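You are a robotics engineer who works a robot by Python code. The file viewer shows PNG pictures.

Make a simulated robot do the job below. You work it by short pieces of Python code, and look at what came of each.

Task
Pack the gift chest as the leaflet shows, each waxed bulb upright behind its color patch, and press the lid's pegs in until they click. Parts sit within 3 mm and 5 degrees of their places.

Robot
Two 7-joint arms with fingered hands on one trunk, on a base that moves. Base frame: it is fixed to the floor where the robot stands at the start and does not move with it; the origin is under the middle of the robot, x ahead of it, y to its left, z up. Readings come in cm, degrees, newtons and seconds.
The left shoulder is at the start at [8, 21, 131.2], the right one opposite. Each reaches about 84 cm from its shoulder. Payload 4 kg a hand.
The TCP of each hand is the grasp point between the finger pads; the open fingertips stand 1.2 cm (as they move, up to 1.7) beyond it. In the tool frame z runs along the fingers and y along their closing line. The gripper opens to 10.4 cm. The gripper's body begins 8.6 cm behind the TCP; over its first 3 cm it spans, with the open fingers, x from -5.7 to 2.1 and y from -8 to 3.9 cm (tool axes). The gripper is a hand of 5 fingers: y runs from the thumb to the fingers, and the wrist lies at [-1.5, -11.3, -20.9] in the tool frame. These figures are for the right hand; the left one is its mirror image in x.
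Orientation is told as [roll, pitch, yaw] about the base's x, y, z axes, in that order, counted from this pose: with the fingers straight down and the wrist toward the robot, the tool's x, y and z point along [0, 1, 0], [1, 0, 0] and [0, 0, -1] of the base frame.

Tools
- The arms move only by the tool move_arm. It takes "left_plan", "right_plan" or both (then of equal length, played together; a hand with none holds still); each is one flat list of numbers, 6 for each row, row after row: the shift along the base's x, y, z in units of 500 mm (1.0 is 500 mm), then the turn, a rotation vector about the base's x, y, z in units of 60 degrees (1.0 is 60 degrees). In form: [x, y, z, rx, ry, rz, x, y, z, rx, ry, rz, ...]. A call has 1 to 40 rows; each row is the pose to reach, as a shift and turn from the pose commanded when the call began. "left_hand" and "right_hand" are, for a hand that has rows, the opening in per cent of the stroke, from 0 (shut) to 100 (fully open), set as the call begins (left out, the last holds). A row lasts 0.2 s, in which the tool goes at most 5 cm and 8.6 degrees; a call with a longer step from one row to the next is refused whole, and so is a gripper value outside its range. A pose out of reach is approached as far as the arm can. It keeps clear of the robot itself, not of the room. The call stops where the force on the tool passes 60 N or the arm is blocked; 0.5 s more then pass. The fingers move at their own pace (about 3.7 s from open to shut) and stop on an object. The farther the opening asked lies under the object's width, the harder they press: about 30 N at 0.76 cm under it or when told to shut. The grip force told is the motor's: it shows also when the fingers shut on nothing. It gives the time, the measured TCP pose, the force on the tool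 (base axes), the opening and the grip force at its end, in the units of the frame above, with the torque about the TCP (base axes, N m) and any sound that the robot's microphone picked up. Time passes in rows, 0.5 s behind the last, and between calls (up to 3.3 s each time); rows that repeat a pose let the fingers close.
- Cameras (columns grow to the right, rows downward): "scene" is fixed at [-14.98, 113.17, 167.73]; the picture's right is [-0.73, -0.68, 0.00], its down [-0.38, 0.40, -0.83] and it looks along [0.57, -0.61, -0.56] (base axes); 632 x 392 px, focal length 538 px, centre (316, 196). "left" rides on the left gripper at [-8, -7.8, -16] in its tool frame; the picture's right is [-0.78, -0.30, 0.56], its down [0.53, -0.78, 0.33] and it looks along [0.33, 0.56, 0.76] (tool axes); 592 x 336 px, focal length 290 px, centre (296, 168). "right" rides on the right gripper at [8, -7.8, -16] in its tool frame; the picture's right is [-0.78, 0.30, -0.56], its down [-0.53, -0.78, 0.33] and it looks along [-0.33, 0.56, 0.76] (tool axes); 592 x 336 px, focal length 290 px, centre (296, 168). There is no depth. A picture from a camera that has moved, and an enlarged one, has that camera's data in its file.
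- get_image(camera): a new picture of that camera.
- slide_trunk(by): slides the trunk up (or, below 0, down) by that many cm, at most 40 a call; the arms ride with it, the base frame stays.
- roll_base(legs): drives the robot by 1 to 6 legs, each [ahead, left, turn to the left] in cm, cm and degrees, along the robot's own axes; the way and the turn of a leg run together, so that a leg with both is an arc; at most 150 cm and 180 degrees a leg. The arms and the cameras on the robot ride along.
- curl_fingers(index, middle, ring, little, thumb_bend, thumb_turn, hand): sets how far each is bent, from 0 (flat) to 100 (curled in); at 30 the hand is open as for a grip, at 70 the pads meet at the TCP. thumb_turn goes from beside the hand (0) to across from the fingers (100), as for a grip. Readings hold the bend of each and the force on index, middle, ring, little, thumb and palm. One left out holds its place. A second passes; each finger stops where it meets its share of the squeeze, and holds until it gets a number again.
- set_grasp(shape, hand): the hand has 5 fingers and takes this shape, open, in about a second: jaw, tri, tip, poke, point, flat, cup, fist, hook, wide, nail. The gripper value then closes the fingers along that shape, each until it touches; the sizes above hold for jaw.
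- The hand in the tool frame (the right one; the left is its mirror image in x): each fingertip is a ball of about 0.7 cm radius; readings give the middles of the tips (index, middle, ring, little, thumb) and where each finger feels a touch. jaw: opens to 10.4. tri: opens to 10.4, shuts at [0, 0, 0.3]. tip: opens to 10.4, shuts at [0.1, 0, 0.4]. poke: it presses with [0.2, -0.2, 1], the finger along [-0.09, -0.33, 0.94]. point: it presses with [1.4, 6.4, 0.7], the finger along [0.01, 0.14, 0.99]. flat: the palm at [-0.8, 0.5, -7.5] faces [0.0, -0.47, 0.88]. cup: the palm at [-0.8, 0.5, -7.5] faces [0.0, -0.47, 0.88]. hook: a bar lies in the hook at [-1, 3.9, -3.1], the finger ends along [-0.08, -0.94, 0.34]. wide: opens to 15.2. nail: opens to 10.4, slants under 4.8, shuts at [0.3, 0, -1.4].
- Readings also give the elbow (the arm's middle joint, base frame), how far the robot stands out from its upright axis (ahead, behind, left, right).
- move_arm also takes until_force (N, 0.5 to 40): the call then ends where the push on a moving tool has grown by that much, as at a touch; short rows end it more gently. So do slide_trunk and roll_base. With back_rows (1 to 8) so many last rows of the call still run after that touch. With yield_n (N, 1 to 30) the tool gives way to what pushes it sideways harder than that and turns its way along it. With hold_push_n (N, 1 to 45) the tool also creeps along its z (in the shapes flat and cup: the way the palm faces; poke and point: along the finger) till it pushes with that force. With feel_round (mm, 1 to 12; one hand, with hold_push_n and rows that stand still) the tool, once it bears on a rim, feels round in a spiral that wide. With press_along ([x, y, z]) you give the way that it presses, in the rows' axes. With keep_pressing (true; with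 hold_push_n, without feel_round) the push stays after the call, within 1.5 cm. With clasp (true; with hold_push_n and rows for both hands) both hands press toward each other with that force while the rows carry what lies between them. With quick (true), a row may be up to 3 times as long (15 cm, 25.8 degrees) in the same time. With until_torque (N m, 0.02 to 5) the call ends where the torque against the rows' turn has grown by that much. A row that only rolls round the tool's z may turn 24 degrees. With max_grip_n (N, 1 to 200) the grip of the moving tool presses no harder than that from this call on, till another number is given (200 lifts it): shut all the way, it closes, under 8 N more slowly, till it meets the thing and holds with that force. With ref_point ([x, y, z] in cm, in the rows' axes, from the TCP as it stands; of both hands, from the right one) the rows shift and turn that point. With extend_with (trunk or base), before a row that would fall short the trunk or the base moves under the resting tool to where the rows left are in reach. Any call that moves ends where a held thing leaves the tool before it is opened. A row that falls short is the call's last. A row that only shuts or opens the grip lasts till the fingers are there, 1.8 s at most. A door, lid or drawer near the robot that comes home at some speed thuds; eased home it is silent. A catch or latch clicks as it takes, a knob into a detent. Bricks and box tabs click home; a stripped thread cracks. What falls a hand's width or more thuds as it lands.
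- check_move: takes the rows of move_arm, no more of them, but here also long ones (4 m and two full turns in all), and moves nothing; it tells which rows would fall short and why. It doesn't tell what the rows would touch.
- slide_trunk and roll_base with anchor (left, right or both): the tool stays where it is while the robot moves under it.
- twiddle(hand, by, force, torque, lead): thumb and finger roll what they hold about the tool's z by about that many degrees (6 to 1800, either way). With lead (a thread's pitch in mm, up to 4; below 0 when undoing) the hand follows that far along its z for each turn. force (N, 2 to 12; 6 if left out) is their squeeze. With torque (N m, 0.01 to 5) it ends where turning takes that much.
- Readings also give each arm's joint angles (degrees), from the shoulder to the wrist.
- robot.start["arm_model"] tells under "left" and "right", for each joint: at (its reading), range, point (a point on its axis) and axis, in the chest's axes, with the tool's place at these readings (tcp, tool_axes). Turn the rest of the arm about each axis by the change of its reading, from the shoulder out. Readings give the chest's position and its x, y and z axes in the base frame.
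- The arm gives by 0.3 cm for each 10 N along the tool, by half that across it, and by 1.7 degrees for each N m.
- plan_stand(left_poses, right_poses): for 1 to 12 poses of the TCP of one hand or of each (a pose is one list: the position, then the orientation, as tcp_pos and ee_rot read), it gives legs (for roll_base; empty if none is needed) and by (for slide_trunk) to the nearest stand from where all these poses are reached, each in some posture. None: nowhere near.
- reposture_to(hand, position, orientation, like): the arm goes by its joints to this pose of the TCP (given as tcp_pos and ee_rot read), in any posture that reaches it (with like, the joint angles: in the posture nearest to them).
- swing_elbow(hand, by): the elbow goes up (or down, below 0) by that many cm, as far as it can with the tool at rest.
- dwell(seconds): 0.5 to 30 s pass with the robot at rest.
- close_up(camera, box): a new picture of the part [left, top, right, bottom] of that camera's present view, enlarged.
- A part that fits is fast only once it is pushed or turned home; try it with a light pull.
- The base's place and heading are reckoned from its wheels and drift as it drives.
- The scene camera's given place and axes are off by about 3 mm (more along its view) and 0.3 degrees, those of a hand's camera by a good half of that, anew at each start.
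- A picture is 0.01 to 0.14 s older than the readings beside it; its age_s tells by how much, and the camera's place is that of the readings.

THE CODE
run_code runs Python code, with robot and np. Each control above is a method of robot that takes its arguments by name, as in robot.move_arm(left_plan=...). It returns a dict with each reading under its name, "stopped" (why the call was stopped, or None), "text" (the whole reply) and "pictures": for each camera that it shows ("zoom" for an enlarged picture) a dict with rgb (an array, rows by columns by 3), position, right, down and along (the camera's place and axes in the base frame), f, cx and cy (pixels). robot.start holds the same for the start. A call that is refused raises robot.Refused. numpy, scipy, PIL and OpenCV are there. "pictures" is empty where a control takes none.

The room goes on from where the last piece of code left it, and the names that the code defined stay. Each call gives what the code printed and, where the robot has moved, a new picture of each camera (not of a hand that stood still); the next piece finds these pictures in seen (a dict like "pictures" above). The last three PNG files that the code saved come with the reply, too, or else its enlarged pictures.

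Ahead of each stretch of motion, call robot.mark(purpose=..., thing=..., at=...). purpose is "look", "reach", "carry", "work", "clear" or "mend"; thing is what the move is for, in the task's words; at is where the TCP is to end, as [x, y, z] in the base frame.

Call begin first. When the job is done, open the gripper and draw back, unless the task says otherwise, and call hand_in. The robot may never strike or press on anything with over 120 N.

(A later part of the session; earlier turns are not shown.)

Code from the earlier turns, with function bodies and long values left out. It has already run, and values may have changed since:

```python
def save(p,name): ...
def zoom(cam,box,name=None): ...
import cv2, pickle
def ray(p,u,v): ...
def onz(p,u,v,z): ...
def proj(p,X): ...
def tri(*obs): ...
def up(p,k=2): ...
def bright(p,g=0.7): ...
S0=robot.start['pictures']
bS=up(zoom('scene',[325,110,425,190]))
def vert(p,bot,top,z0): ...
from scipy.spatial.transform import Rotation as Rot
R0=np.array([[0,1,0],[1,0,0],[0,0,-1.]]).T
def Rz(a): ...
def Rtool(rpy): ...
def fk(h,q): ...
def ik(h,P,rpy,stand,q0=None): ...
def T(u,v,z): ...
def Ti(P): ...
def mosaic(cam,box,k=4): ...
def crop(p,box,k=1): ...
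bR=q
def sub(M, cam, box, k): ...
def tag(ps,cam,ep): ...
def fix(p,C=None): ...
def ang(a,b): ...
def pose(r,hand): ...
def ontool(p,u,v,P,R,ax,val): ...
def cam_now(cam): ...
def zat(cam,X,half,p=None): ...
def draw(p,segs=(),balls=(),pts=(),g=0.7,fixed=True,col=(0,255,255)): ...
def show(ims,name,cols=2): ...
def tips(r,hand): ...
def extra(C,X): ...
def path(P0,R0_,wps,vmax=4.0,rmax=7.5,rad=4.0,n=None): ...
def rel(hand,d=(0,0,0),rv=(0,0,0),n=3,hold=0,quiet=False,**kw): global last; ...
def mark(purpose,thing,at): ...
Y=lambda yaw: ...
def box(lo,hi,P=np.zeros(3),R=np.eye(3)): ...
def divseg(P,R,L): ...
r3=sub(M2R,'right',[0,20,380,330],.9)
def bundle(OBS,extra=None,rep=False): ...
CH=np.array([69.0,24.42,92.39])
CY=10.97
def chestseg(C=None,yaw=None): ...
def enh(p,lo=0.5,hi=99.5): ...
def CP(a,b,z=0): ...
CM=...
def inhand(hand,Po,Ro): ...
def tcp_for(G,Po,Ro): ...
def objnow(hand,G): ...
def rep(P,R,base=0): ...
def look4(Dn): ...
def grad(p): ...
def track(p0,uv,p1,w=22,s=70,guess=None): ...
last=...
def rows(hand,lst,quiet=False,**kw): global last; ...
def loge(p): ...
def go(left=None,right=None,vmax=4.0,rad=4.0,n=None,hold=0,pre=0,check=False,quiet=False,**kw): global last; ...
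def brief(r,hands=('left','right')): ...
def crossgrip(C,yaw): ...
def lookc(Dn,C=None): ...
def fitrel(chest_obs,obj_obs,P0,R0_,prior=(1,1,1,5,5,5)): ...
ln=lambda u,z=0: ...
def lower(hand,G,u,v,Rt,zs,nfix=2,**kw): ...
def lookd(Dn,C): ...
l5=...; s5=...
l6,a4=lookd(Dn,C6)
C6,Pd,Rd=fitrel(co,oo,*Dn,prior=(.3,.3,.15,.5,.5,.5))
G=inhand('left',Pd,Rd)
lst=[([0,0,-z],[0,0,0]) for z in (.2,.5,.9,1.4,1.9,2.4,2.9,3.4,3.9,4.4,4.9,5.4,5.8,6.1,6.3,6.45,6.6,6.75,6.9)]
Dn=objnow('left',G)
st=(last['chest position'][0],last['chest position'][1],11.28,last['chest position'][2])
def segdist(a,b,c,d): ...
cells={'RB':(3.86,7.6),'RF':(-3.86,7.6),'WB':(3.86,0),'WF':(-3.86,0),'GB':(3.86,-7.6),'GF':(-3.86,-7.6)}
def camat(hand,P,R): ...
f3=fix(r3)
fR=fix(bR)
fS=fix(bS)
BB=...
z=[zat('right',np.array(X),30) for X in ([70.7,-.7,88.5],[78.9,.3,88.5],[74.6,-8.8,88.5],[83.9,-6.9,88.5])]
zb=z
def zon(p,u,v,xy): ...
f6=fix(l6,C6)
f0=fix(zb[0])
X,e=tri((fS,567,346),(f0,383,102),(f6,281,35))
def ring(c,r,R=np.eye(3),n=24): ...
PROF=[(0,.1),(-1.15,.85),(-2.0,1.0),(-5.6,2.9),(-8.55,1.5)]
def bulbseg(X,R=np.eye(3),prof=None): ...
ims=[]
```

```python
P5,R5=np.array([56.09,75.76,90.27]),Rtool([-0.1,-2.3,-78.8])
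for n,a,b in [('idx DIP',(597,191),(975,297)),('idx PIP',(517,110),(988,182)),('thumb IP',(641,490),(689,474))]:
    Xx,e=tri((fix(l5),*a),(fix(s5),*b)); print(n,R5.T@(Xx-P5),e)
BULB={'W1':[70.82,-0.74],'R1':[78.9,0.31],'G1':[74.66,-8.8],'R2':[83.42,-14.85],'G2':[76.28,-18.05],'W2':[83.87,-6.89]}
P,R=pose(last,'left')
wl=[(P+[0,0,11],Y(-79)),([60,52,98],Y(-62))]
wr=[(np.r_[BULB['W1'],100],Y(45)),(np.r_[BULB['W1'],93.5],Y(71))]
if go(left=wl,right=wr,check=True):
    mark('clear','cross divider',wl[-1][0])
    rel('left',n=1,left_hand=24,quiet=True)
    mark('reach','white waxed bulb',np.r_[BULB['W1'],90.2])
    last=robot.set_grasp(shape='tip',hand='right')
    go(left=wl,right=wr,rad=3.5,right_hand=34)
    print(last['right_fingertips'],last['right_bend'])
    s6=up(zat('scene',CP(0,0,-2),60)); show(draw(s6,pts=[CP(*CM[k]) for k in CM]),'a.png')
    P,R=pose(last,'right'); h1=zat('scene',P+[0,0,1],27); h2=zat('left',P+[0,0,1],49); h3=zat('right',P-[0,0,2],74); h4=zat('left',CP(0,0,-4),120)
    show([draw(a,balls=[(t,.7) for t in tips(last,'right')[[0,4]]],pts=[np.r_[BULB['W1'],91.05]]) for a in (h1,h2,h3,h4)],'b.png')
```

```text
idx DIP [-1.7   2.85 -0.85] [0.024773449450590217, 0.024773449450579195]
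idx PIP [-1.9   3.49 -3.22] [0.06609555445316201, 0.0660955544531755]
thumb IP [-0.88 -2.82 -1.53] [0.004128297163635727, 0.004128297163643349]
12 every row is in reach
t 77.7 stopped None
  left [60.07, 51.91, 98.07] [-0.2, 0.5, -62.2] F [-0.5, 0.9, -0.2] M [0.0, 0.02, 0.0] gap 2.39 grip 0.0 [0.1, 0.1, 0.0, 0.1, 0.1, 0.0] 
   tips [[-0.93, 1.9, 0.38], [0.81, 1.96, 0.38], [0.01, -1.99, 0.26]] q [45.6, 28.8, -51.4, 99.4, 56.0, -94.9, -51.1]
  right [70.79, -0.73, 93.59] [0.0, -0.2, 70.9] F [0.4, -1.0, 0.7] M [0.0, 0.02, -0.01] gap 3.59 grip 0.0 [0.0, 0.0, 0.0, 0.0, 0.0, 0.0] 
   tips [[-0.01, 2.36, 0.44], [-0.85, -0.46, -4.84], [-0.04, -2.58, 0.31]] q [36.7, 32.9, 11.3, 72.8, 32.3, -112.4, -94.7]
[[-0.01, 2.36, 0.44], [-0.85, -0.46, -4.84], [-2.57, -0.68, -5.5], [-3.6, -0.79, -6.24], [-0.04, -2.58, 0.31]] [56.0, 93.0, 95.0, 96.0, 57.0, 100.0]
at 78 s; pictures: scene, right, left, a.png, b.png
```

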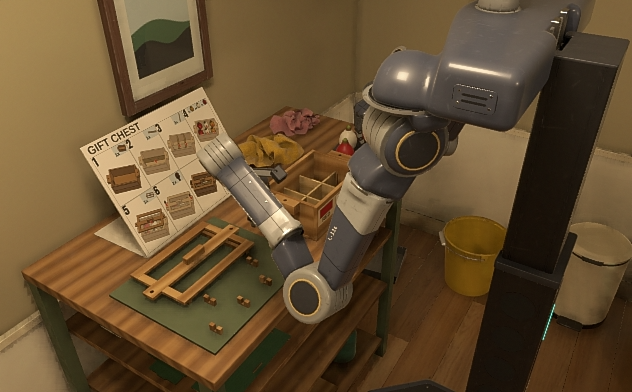

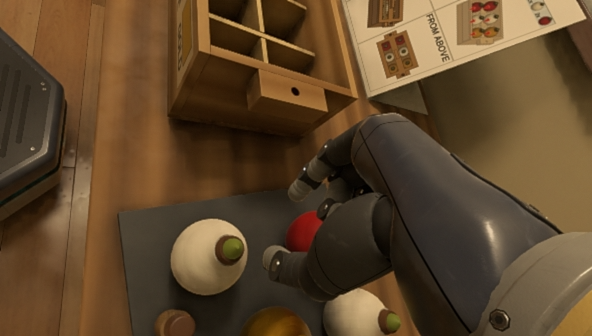

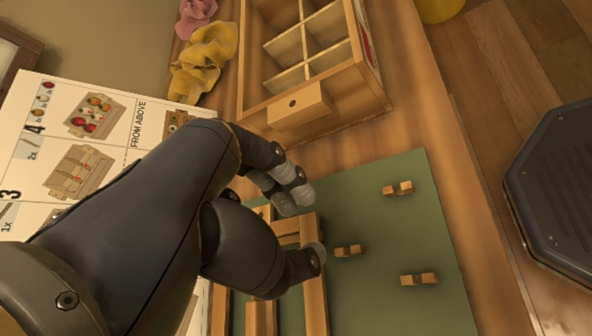

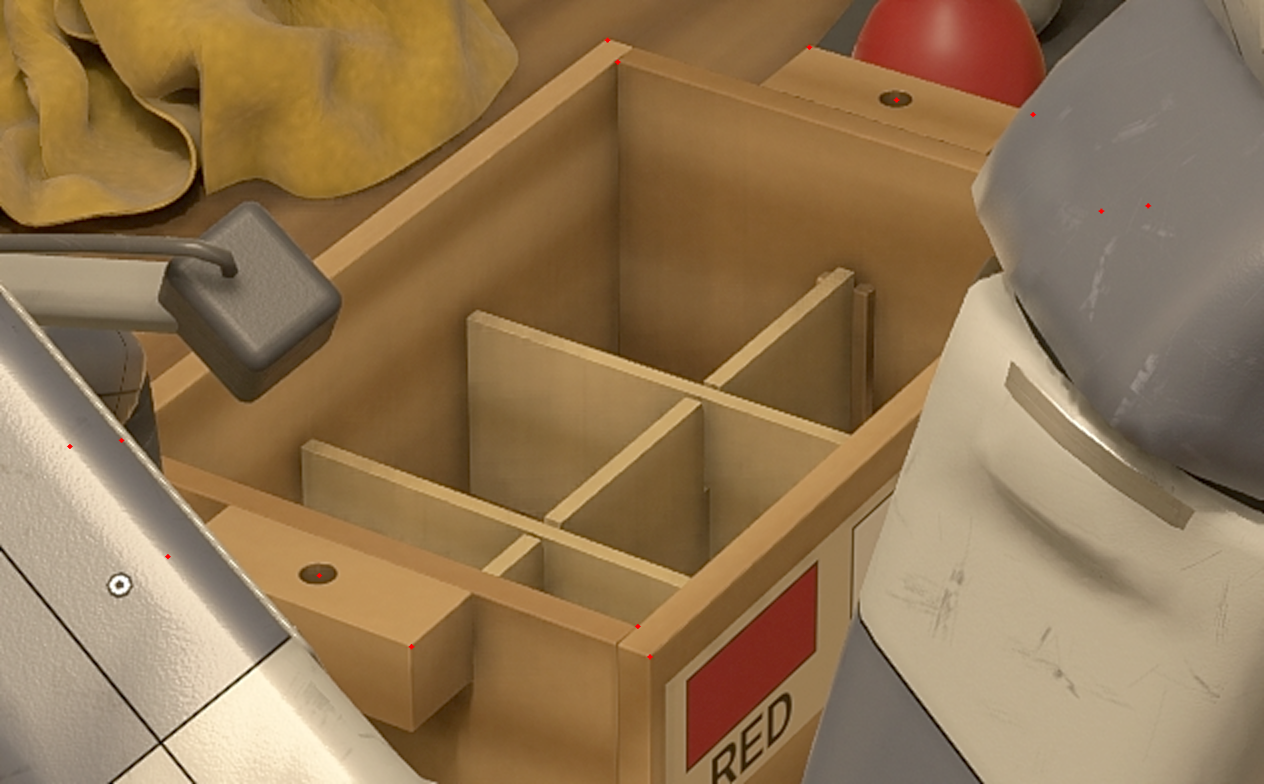

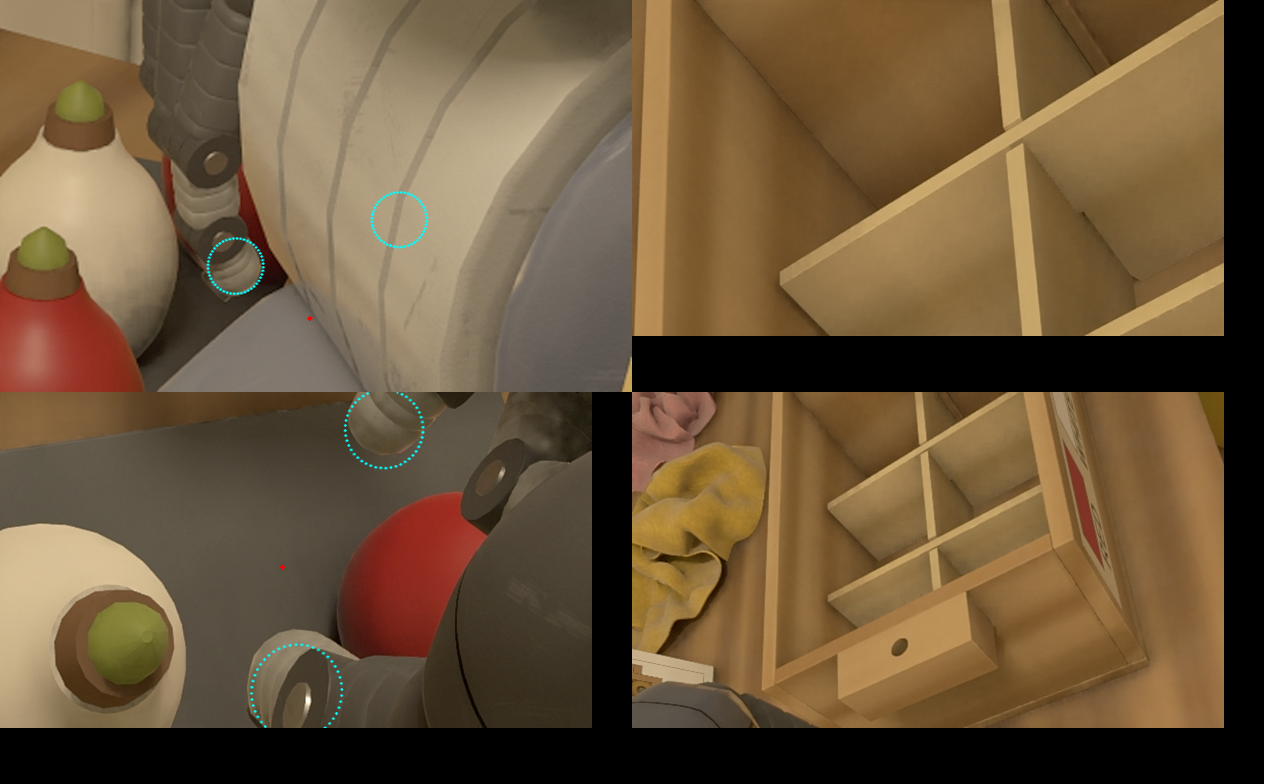

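```python
p=cam_now('right'); show(draw(up(p,2),pts=[CP(*CM[k]) for k in CM]+[np.r_[BULB[k],91.05] for k in BULB],segs=sum([bulbseg(np.r_[BULB[k],91.05]) for k in BULB],[])),'a.png')
print({k:v for k,v in p.items() if k!='rgb'}); print(last['text'])
```

```text
{'position': array([ 60.63,  -5.37, 109.65]), 'right': array([0.83, 0.02, 0.56]), 'down': array([ 0.25, -0.91, -0.33]), 'along': array([ 0.5 ,  0.42, -0.76]), 'f': 290.4, 'cx': 296.0, 'cy': 168.0, 'age_s': 0.024, 'cam': 'right'}
t: 77.7
left_tcp_pos: [60.07, 51.91, 98.07]
left_ee_rot: [-0.2, 0.5, -62.2]
left_ft_force: [-0.5, 0.9, -0.2]
left_moment: [0.0, 0.02, 0.0]
left_finger_gap: 2.39
left_finger_force: 0.0
left_shape: tri
left_bend: [60.0, 60.0, 95.0, 97.0, 61.0, 100.0]
left_finger forces: [0.1, 0.1, 0.0, 0.1, 0.1, 0.0]
left_fingertips: [[-0.93, 1.9, 0.38], [0.81, 1.96, 0.38], [2.55, -0.75, -5.6], [3.75, -0.81, -6.16], [0.01, -1.99, 0.26]]
left_joint angles: [45.6, 28.8, -51.4, 99.4, 56.0, -94.9, -51.1]
left_elbow: [30.07, 64.48, 104.21]
right_tcp_pos: [70.79, -0.73, 93.59]
right_ee_rot: [0.0, -0.2, 70.9]
right_ft_force: [0.4, -1.0, 0.7]
right_moment: [0.0, 0.02, -0.01]
right_finger_gap: 3.59
right_finger_force: 0.0
right_shape: tip
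right_bend: [56.0, 93.0, 95.0, 96.0, 57.0, 100.0]
right_finger forces: [0.0, 0.0, 0.0, 0.0, 0.0, 0.0]
right_fingertips: [[-0.01, 2.36, 0.44], [-0.85, -0.46, -4.84], [-2.57, -0.68, -5.5], [-3.6, -0.79, -6.24], [-0.04, -2.58, 0.31]]
right_joint angles: [36.7, 32.9, 11.3, 72.8, 32.3, -112.4, -94.7]
right_elbow: [45.53, 5.32, 105.03]
left joints allow a turn about the tool's z of: [160.0, -120.0]
right joints allow a turn about the tool's z of: [280.0, -110.0]
trunk travel left (down, up): [-68.7, 15.3]
robot x, y, heading: [20.15, 30.04, 11.4]
stands out: [50.1, 27.0, 38.0, 56.8]
chest position: [20.46, 30.2, 131.15]
chest axes: [[0.9807, 0.1955, -0.0023], [-0.1955, 0.9807, 0.0005], [0.0023, 0.0, 1.0]]
at 78 s; pictures: a.png
```

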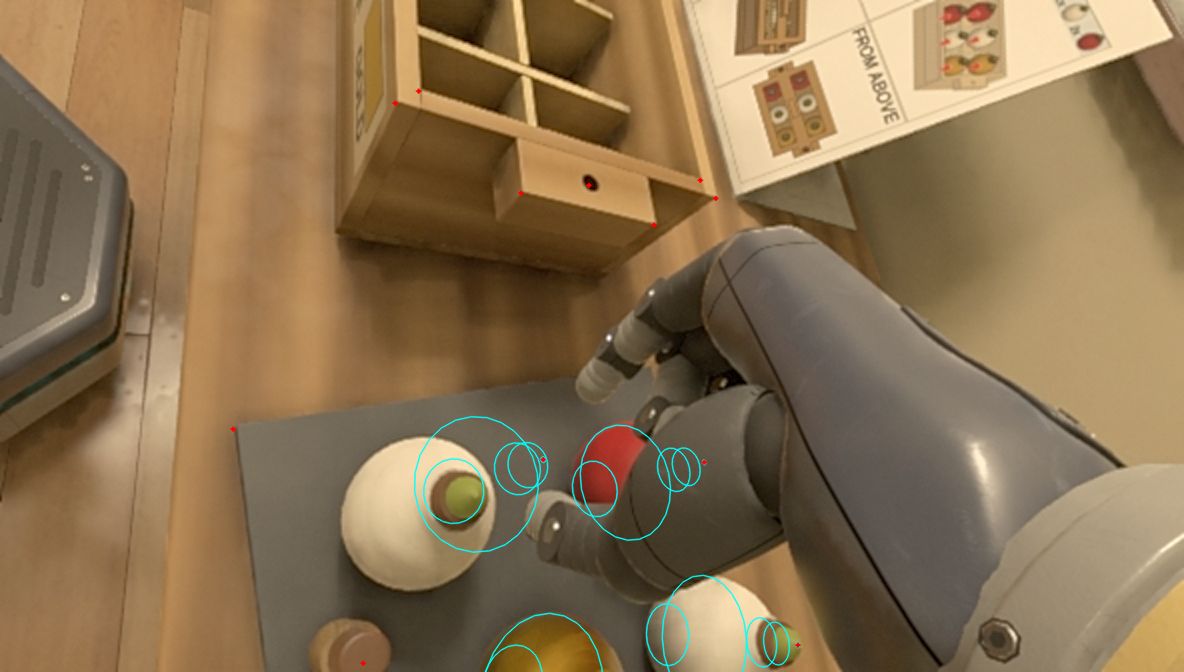

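```python
Xw=onz(fix(h3),147.5,637.5-392,91.05); print(Xw)
h5=up(zat('right',Xw-[0,0,4],80),1.6); show(draw(h5,segs=bulbseg(Xw,prof=[(0,.1),(-.85,.92),(-1.6,1.05),(-4.4,2.85),(-5.3,2.95),(-6.2,2.85)])),'a.png')
f=fix(s6); print([Rz(-CY)@(onz(f,u+.5,v+.5,CH[2]-4.05)-CH) for u,v in [(301,447),(313,439),(691,577),(680,587),(467,319),(478,311),(852,436),(842,446)]])
```

```text
[68.35 -2.27 91.05]
[array([ 7.32,  4.09, -4.05]), array([ 7.28,  3.62, -4.05]), array([-4.3 ,  3.78, -4.05]), array([-4.3 ,  4.3 , -4.05]), array([ 7.21, -3.38, -4.05]), array([ 7.19, -3.88, -4.05]), array([-4.38, -3.9 , -4.05]), array([-4.4 , -3.36, -4.05])]
at 78 s; pictures: a.png
```

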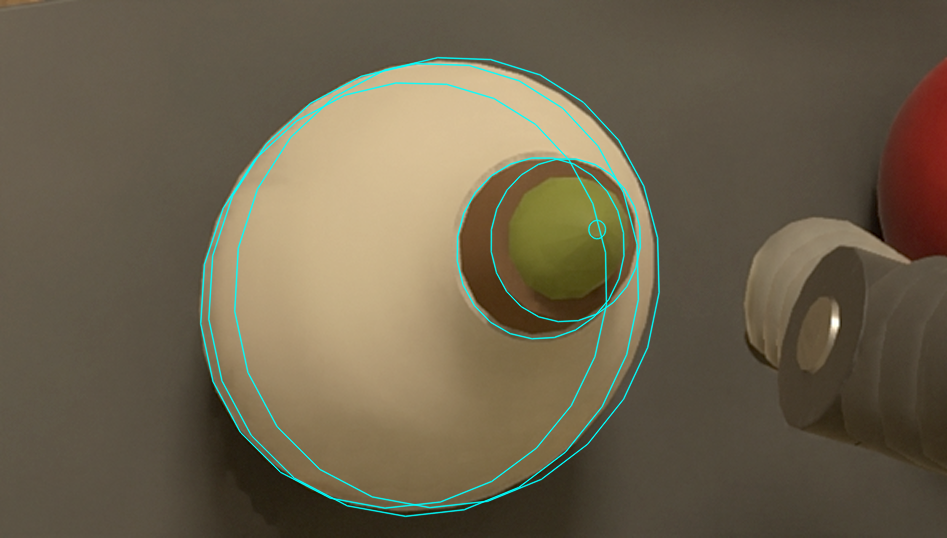

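```python
BULB['W1']=[68.35,-2.27]; ZG_=90.2
PROF=[(0,.1),(-.85,.92),(-1.6,1.05),(-4.4,2.75),(-5.3,2.92),(-6.2,2.85)]
b=np.array(BULB['W1'])
mark('reach','white waxed bulb',np.r_[b,ZG_])
go(right=[(np.r_[b,93.2],Y(71)),(np.r_[b,ZG_],Y(71))],vmax=1.6,rad=1.3)
def lookb(X,name='a.png',R=np.eye(3)):
    h5=up(zat('right',X-[0,0,2],74),1.6); show(draw(h5,segs=bulbseg(X,R),balls=[(t,.7) for t in tips(last,'right')[[0,4]]]),name); return h5
h5=lookb(np.r_[b,91.05])
```

```text
t 79.2 stopped None
  right [68.34, -2.19, 90.32] [0.2, 0.3, 71.2] F [-0.5, 0.0, 0.4] M [0.01, 0.01, 0.0] gap 3.59 grip 0.1 [0.1, 0.0, 0.0, 0.0, 0.1, 0.0] 
   tips [[-0.01, 2.36, 0.44], [-0.85, -0.46, -4.84], [-0.04, -2.58, 0.31]] q [39.9, 29.1, 11.2, 71.7, 31.2, -110.8, -100.6]
at 79 s; pictures: scene, right, a.png
```

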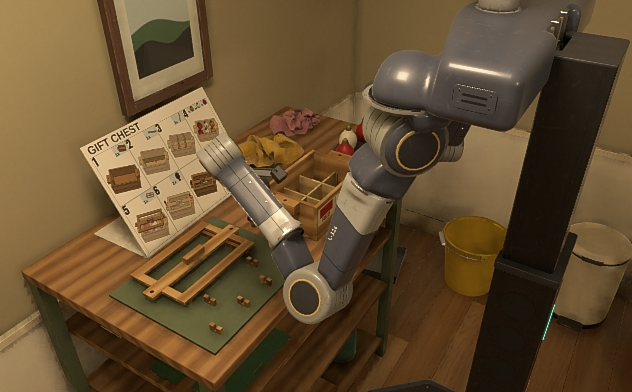

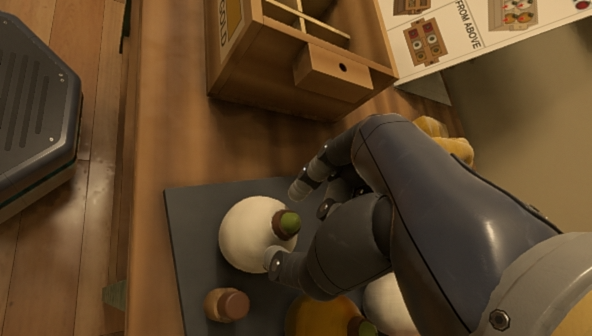

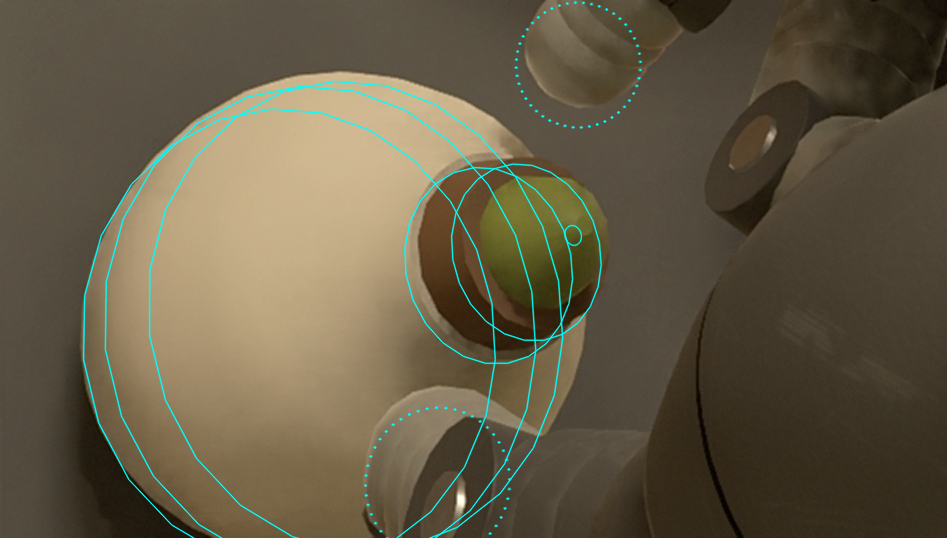

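```python
rel('right',[0,0,-0.05],n=1,right_hand=0,max_grip_n=8,hold=1)
h5=lookb(np.r_[b,91.05]); Gb=inhand('right',np.r_[b,91.05],np.eye(3)); print(Gb[0])
```

```text
t 81.1 stopped None
  right [68.32, -2.27, 90.2] [0.2, 0.3, 71.2] F [0.5, -0.4, 0.6] M [0.0, -0.01, 0.01] gap 1.68 grip 8.7 [6.5, 0.1, 0.0, 0.0, 6.6, 0.0] 
   tips [[0.01, 1.31, 0.29], [-0.79, -0.33, -5.44], [-0.04, -1.53, 0.32]] q [39.9, 29.1, 11.2, 71.6, 31.2, -110.6, -100.6]
   right_touch [[0.1, 0.88, 0.44], None, None, None, [-0.07, -0.98, 0.27]]
[-0.03  0.01 -0.85]
at 81 s; pictures: scene, right, a.png
```

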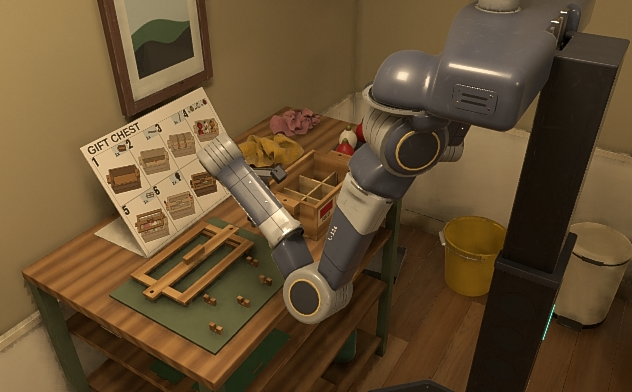

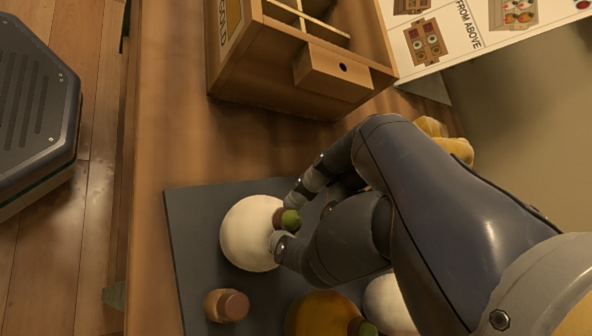

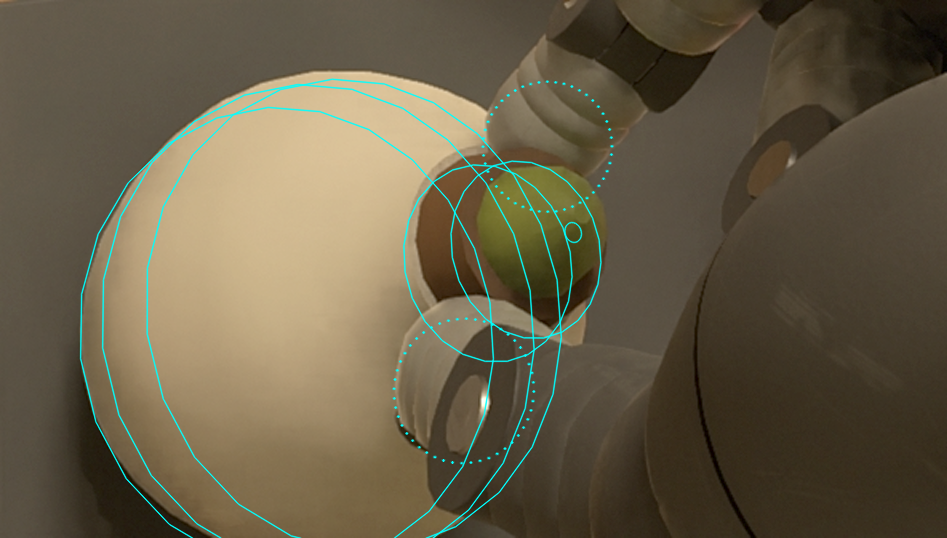

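```python
cells={'RB':(3.86,7.62),'RF':(-3.86,7.62),'WB':(3.86,0.05),'WF':(-3.86,0.05),'GB':(3.86,-7.58),'GF':(-3.86,-7.58)}
mark('carry','white waxed bulb',CP(*cells['WB'],-2.15))
h_prev=h5
rel('right',[0,0,1.6],n=3,hold=1)
h5=lookb(objnow('right',Gb)[0]); print(h5['cx'],h5['cy'],h_prev['cx'],h_prev['cy'])
```

```text
t 82.1 stopped None
  right [68.24, -2.2, 91.79] [0.1, 0.3, 71.2] F [0.4, 0.6, -0.8] M [-0.02, 0.04, 0.01] gap 1.68 grip 7.7 [6.1, 0.1, 0.0, 0.0, 6.0, 0.0] 
   tips [[0.06, 1.36, 0.42], [-0.85, -0.17, -5.91], [-0.04, -1.53, 0.32]] q [39.8, 29.8, 11.3, 73.7, 31.6, -113.0, -99.0]
   right_touch [[0.03, 0.88, 0.4], None, None, None, [-0.13, -1.08, 0.46]]
563.2 -102.4 569.6 -102.4
at 82 s; pictures: scene, right, a.png
```

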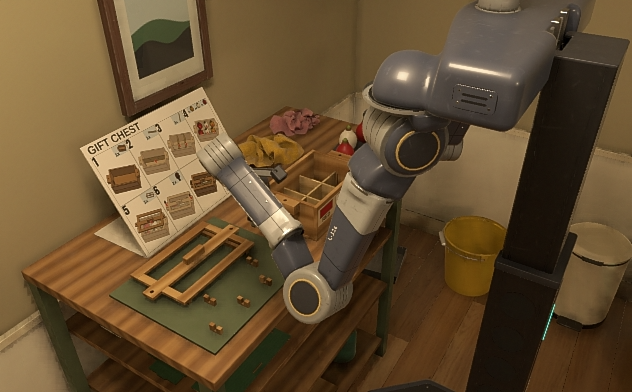

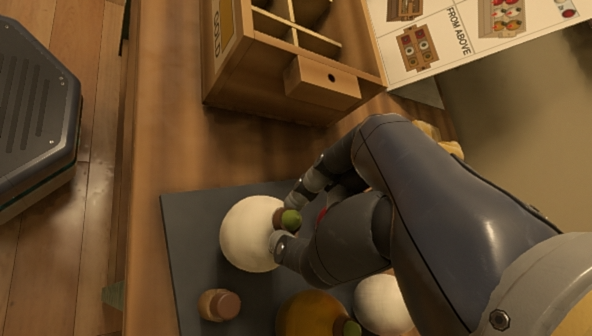

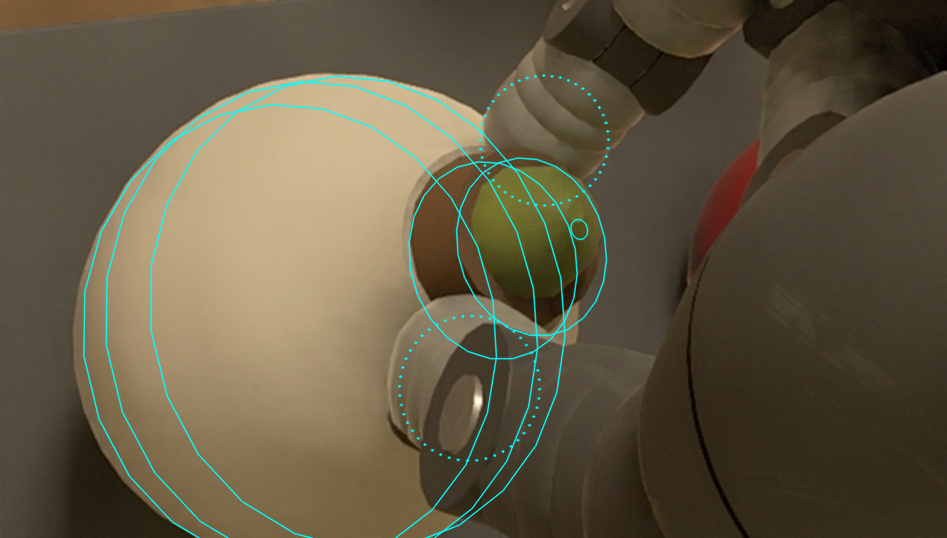

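```python
P,R=pose(last,'right'); c=CP(*cells['WB'])
w=[(np.r_[P[:2],102],Y(58)),(np.r_[c[:2],102],Y(71)),(np.r_[c[:2],91.6],Y(71))]
def lookin(X):
    a=zat('right',X-[0,0,2],99); b_=zat('scene',X-[0,0,2],27); c_=zat('left',X-[0,0,2],49)
    cs=[CP(*CM[k]) for k in CM]+[CP(i*.24,v+j*.24,-4.05) for i in (1,-1) for j in (1,-1) for v in (-3.63,3.96)]
    show([draw(p,segs=bulbseg(X,prof=[PROF[0],PROF[2],PROF[4]]),pts=cs) for p in (a,b_,c_)]+[bright(cam_now('right'))['rgb']],'a.png'); return a,b_,c_
if go(right=w,check=True):
    go(right=w,vmax=3.2,rad=3.5,hold=1)
    X=objnow('right',Gb)[0]; print(Rz(-CY)@(X-CH)); V=lookin(X)
```

```text
14 every row is in reach
t 85.8 stopped None
  right [72.85, 25.29, 91.66] [0.2, 0.0, 71.0] F [-0.8, 0.4, -1.5] M [-0.01, 0.0, -0.03] gap 1.67 grip 7.9 [6.1, 0.0, 0.0, 0.0, 6.0, 0.1] 
   tips [[0.06, 1.36, 0.42], [-0.85, -0.17, -5.91], [-0.04, -1.53, 0.32]] q [24.3, 24.5, -24.0, 82.3, 41.5, -84.5, -56.8]
   right_touch [[0.05, 0.94, 0.46], None, None, None, [-0.01, -1.07, 0.4]]
[3.97 0.11 0.12]
at 86 s; pictures: scene, right, a.png
```

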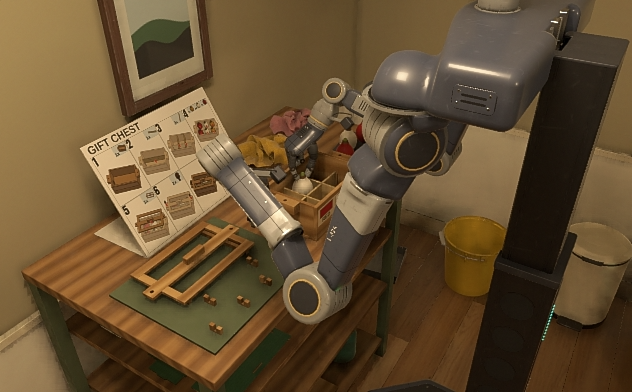

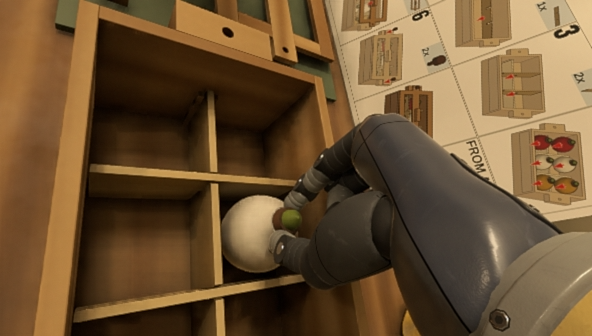

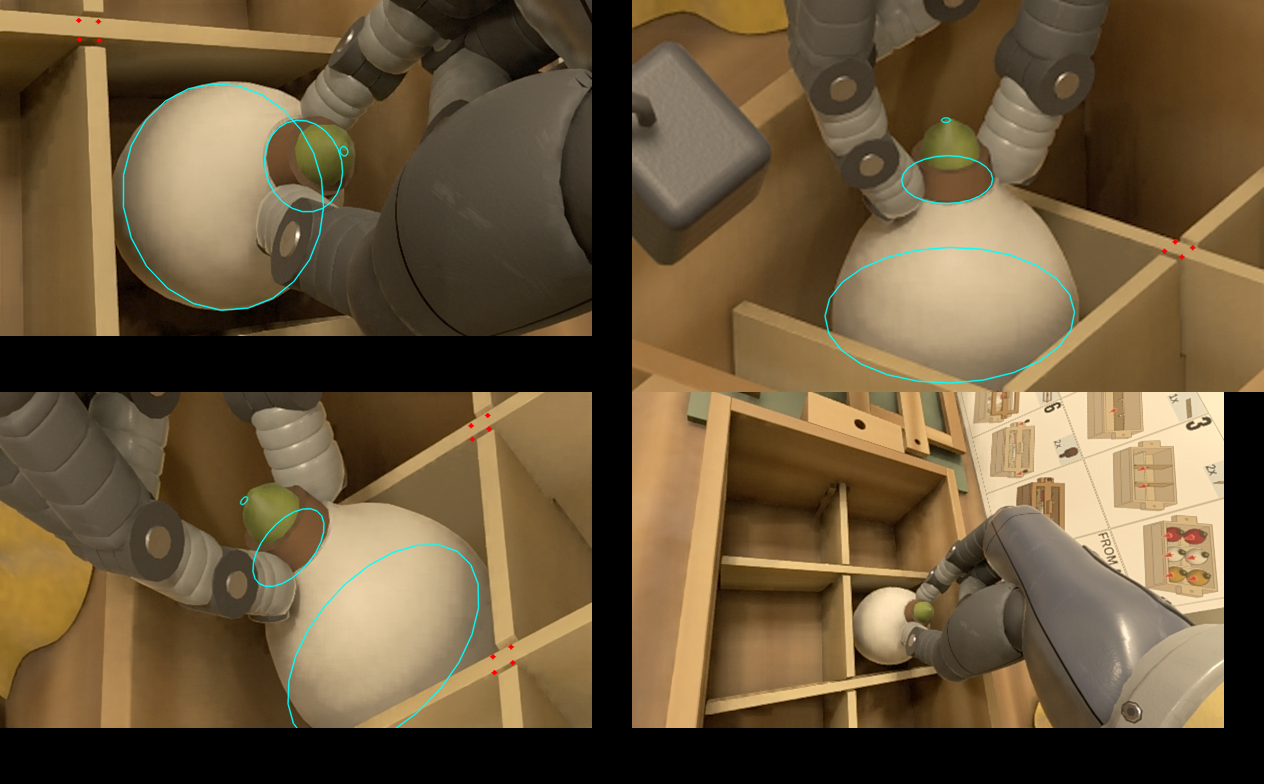

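```python
rows('right',[([0,0,-z],[0,0,0]) for z in (.4,.8,1.15,1.4,1.5)],until_force=2.5)
print(Rz(-CY)@(objnow('right',Gb)[0]-CH)); V=lookin(objnow('right',Gb)[0])
```

```text
t 87.1 stopped None
  right [72.9, 25.39, 90.32] [0.1, -0.1, 70.9] F [0.0, -1.0, 0.0] M [-0.02, 0.05, 0.0] gap 1.68 grip 7.7 [6.3, 0.0, 0.1, 0.0, 6.9, 0.0] 
   tips [[0.06, 1.36, 0.42], [-0.85, -0.17, -5.91], [-0.04, -1.53, 0.32]] q [24.3, 23.7, -24.0, 80.3, 41.4, -82.4, -58.5]
   right_touch [[0.14, 0.89, 0.4], None, None, None, [-0.11, -0.94, 0.27]]
[ 4.04  0.2  -1.22]
at 87 s; pictures: scene, right, a.png
```

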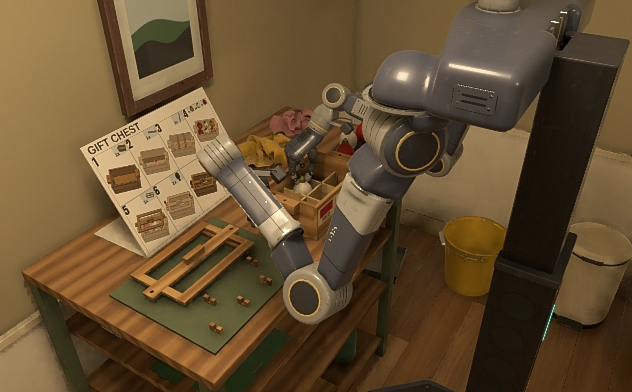

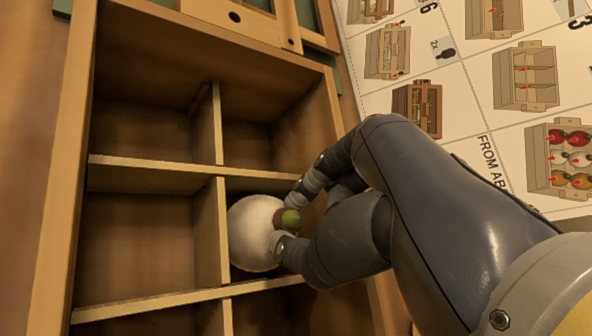

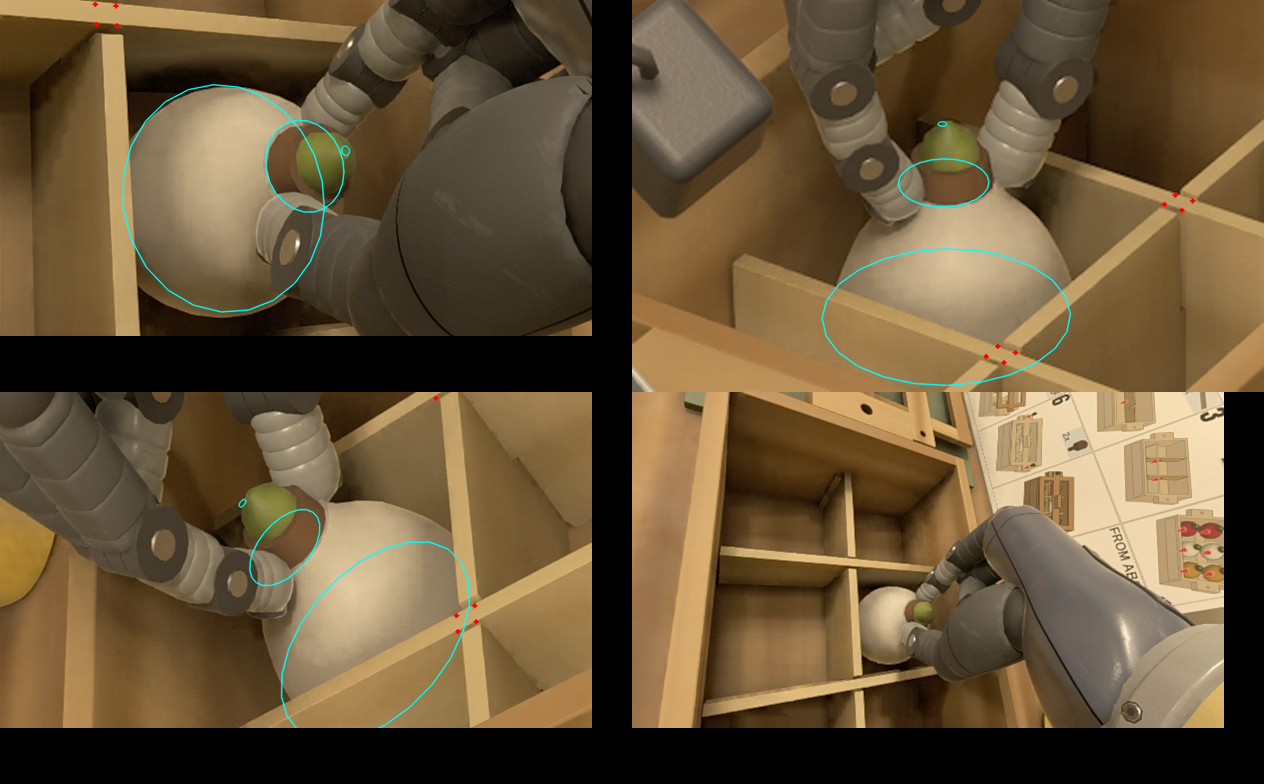

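```python
from scipy import ndimage
def green(p,X):
    a=cv2.GaussianBlur(p['rgb'],(0,0),1).astype(float); m=(a[...,1]>0.9*a[...,0])&(a[...,2]<0.55*a[...,1])&(a[...,1]>20)
    m=ndimage.binary_opening(ndimage.binary_fill_holes(m),iterations=2); L,n=ndimage.label(m); uv=proj(fix(p),X); best=None
    for i in range(1,n+1):
        yy,xx=np.nonzero(L==i)
        if len(xx)<150: continue
        c=np.array([xx.mean()+.5,yy.mean()+.5]); d=np.linalg.norm(c-uv)
        if best is None or d<best[0]: best=(d,c,np.sqrt(len(xx)/np.pi)*((X-p['position'])@p['along'])/p['f'])
    return None if best is None else (best[1],best[2])
g=green(h3,Xw); print(g,zon(fix(h3),*g[0],Xw[:2]))
X=objnow('right',Gb)[0]; gs=[green(p,X) for p in V]; print(gs); Xg,e=tri(*[(fix(p),*g[0]) for p,g in zip(V,gs)]); print(Rz(-CY)@(Xg-CH),e)
def RB_(yaw,tilt=0): return Rz(yaw)@Rot.from_euler('x',tilt,degrees=True).as_matrix()@R0
def gripat(xy,z,R): return np.r_[xy,z-0.37]-R@[0,0,0.37]
NAME={'W':'white waxed bulb','G':'gold waxed bulb','R':'red waxed bulb'}
def nextbulb(prev,k,yaw,tilt=0,left=None):
    P,R=pose(last,'right'); Rg=RB_(yaw,tilt); H=gripat(BULB[k],93.5,Rg)
    w=[(np.r_[P[:2],96.5],R),(np.r_[H[:2],96.5],Rg),(H,Rg)]
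    if go(right=w,left=left,check=True):
        mark('clear',NAME[prev],w[0][0]); rel('right',n=1,right_hand=25,quiet=True); print('released',last['right_finger_gap'],last['right_finger forces'])
        mark('reach',NAME[k[0]],gripat(BULB[k],ZG_,Rg)); go(right=w,left=left,rad=2.5)
        X=np.r_[BULB[k],91.05]; p=zat('right',X-[0,0,2],99); g=green(p,X); Xn=onz(fix(p),*g[0],90.45); print(k,'seen at',Xn,'was',BULB[k],g[1])
        s=zat('scene',CP(0,0,-2),53); l=zat('left',CP(0,0,-2),99)
        show([draw(p,segs=bulbseg(np.r_[Xn[:2],91.05]))]+[draw(q,pts=[CP(*c,-1.3) for c in cells.values()]) for q in (s,l)],'a.png'); return Xn[:2],Rg
def where(cell):
    X=CP(*cells[cell],-1.9); out=[]
    for cam,hf in (('scene',27),('left',49)):
        p=zat(cam,X,hf); g=green(p,X)
        if g is not None: out.append((cam,Rz(-CY)@(onz(fix(p),*g[0],X[2])-X),round(g[1],2)))
    print(cell,out)
nb=nextbulb('W','W2',30); where('WB')
```

```text
(array([126.51, 247.19]), np.float64(0.617374311138471)) (np.float64(90.21065503643051), np.float64(0.07832166333549262), np.float64(0.018209677930311374))
[(array([323.71, 159.77]), np.float64(0.5838515828195893)), (array([317.98, 147.83]), np.float64(0.5864053447431349)), (array([268.31, 118.95]), np.float64(0.6083271462049437))]
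[ 3.82  0.13 -1.81] [0.031016513852691493, 0.060799115716199344, 0.07856961362429833]
13 every row is in reach
released 2.54 [0.1, 0.0, 0.0, 0.0, 0.1, 0.0]
t 91.4 stopped None
  right [84.01, -7.04, 93.38] [-0.2, -0.1, 30.3] F [-0.7, -0.5, -0.2] M [-0.01, 0.01, 0.0] gap 2.67 grip 0.0 [0.0, 0.1, 0.0, 0.0, 0.0, 0.0] 
   tips [[-0.04, 1.96, 0.4], [-0.8, -0.4, -4.71], [-0.04, -2.08, 0.31]] q [46.1, 45.5, -8.9, 52.2, 37.9, -77.2, -59.5]
W2 seen at [84.   -6.97 90.45] was [83.87, -6.89] 0.60479693410805
WB [('scene', array([ 0.01, -0.02,  0.  ]), np.float64(0.57)), ('left', array([-0.1 ,  0.05,  0.  ]), np.float64(0.61))]
at 91 s; pictures: scene, right, a.png
```

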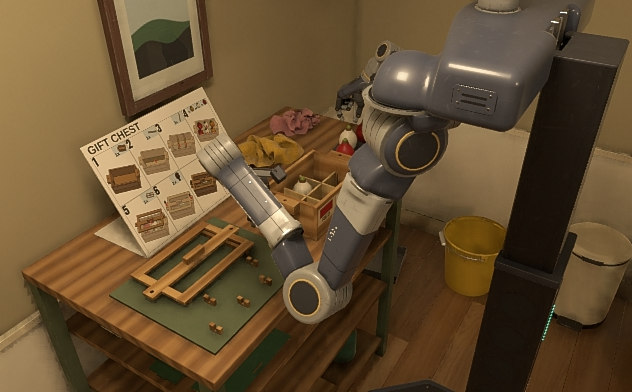

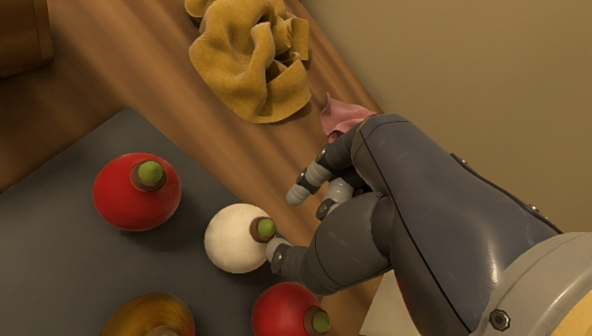

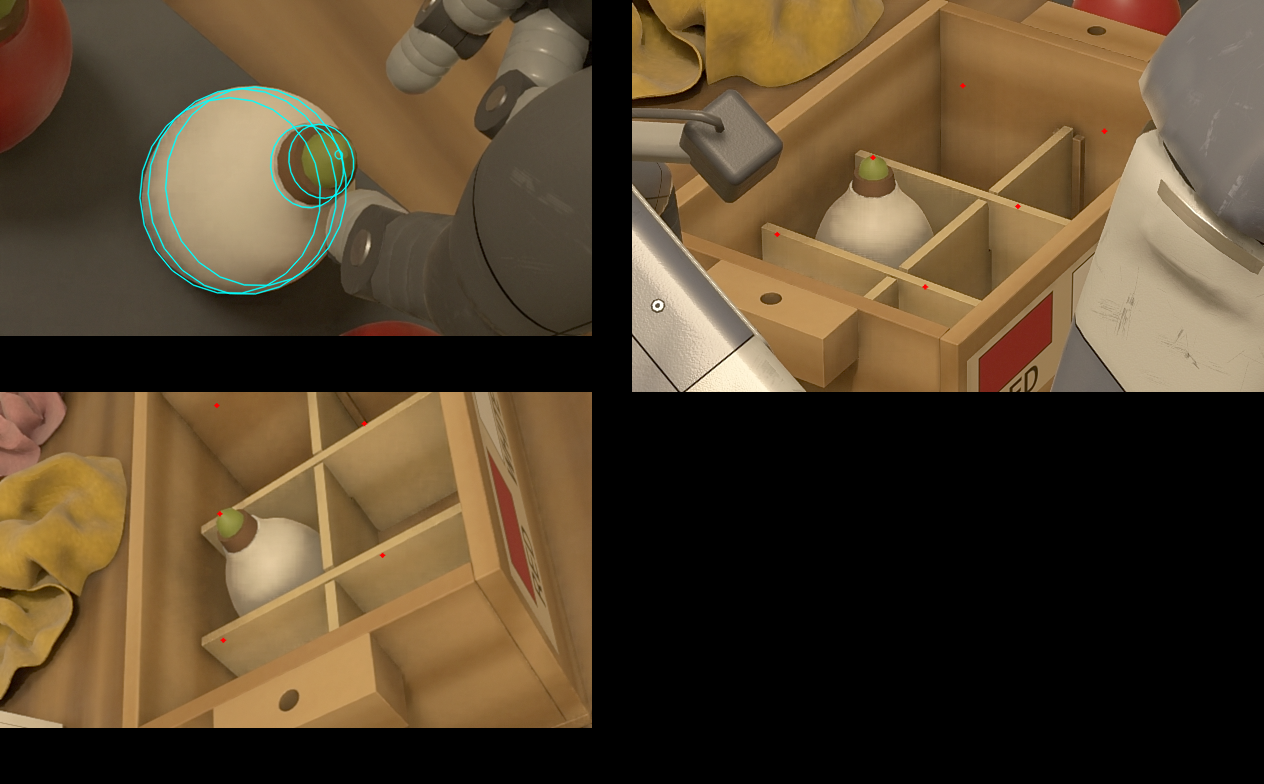

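```python
def check_scene(xy):
    X=np.r_[xy,90.45]; a=zat('right',X,99); s=zat('scene',X,27); ga,gs=green(a,X),green(s,X)
    if gs is not None: print('tri',*tri((fix(a),*ga[0]),(fix(s),*gs[0])),gs[1])
def grab(k,xy,Rg,z=ZG_):
    global Gb
    go(right=[(gripat(xy,z-0.03,Rg),Rg)],vmax=1.6,right_hand=33,quiet=True)
    X=np.r_[xy,91.05]; p=zat('right',X-[0,0,2],99); g=green(p,X); Xn=onz(fix(p),*g[0],90.45); P,R=pose(last,'right'); e=R.T@(Xn-[0,0,.62]-P); print('at',P,'neck in tool',e)
    if abs(e[0])>.3 or abs(e[1])>.4: show(draw(p,segs=bulbseg(X)),'a.png'); return False
    rel('right',n=1,right_hand=0,max_grip_n=8,quiet=True); print('gap',last['right_finger_gap'],last['right_finger forces'],last.get('right_touch'))
    P,R=pose(last,'right'); Gb=inhand('right',np.r_[(P+R@[e[0]*.5,e[1]*.5,.37])[:2],91.05],np.eye(3))
    return 1.4<last['right_finger_gap']<2.1 and last['right_finger forces'][4]>4
def carry(k,cell,yaw,tilt=0,off=(0,0)):
    global V
    P,R=pose(last,'right'); Rp=RB_(yaw,tilt); c=CP(cells[cell][0]+off[0],cells[cell][1]+off[1]); tP=np.r_[c[:2],92.5]-Rp@Gb[0]
    w=[(np.r_[P[:2],102.3],R),(np.r_[tP[:2],102.3],Rp),(tP,Rp)]
    if not go(right=w,check=True,rad=3.5): return
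    mark('carry',NAME[k[0]],tP-[0,0,1.4]); go(right=w,vmax=3.2,rad=3.5,hold=1)
    return measure(cell)
def measure(cell):
    global V
    X=objnow('right',Gb)[0]; V=lookin(X); Xc=X-[0,0,.6]; gs=[(p,green(p,Xc)) for p in V]
    gs=[(fix(p),*g[0]) for p,g in gs if g is not None and g[1]>.5 and np.linalg.norm(onz(fix(p),*g[0],Xc[2])-Xc)<1]
    print('by arm',Rz(-CY)@(Xc-CH),'single',[(o[0]['cam'],Rz(-CY)@(onz(*o,Xc[2])-CH)) for o in gs])
    Xg=tri(*gs)[0] if len(gs)>1 else onz(*gs[0],Xc[2]); e=Rz(-CY)@(Xg-CP(*cells[cell],-1.85)); print('error',e); return e
check_scene(nb[0])
if grab('W2',(nb[0]+BULB['W2'])/2,nb[1]): e=carry('W2','WF',58)
```

```text
tri [83.95 -6.97 90.48] [0.03396646153928776, 0.033966461539264935] 0.5690917892774054
at [83.75 -6.87 90.2 ] neck in tool [-0.12  0.2   0.37]
gap 1.55 [6.1, 0.0, 0.0, 0.0, 6.4, 0.1] [[0.0, 0.9, 0.46], None, None, None, [0.18, -1.02, 0.38]]
17 every row is in reach
t 98.7 stopped None
  right [65.13, 23.67, 91.72] [0.6, 0.2, 58.0] F [0.2, 0.4, -0.3] M [0.03, 0.02, 0.0] gap 1.53 grip 8.4 [6.1, 0.1, 0.0, 0.0, 6.1, 0.0] 
   tips [[-0.01, 1.51, 0.31], [-0.84, -0.24, -5.92], [0.08, -1.65, 0.33]] q [29.1, 5.4, -23.4, 103.9, 30.7, -84.8, -48.1]
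   right_touch [[-0.02, 0.88, 0.46], None, None, None, [0.1, -1.0, 0.55]]
by arm [-3.82  0.03 -0.41] single [('right', array([-3.94,  0.03, -0.41])), ('scene', array([-3.97, -0.  , -0.41])), ('left', array([-4.14,  0.1 , -0.41]))]
error [-0.18  0.    1.47]
at 99 s; pictures: scene, right, a.png
```

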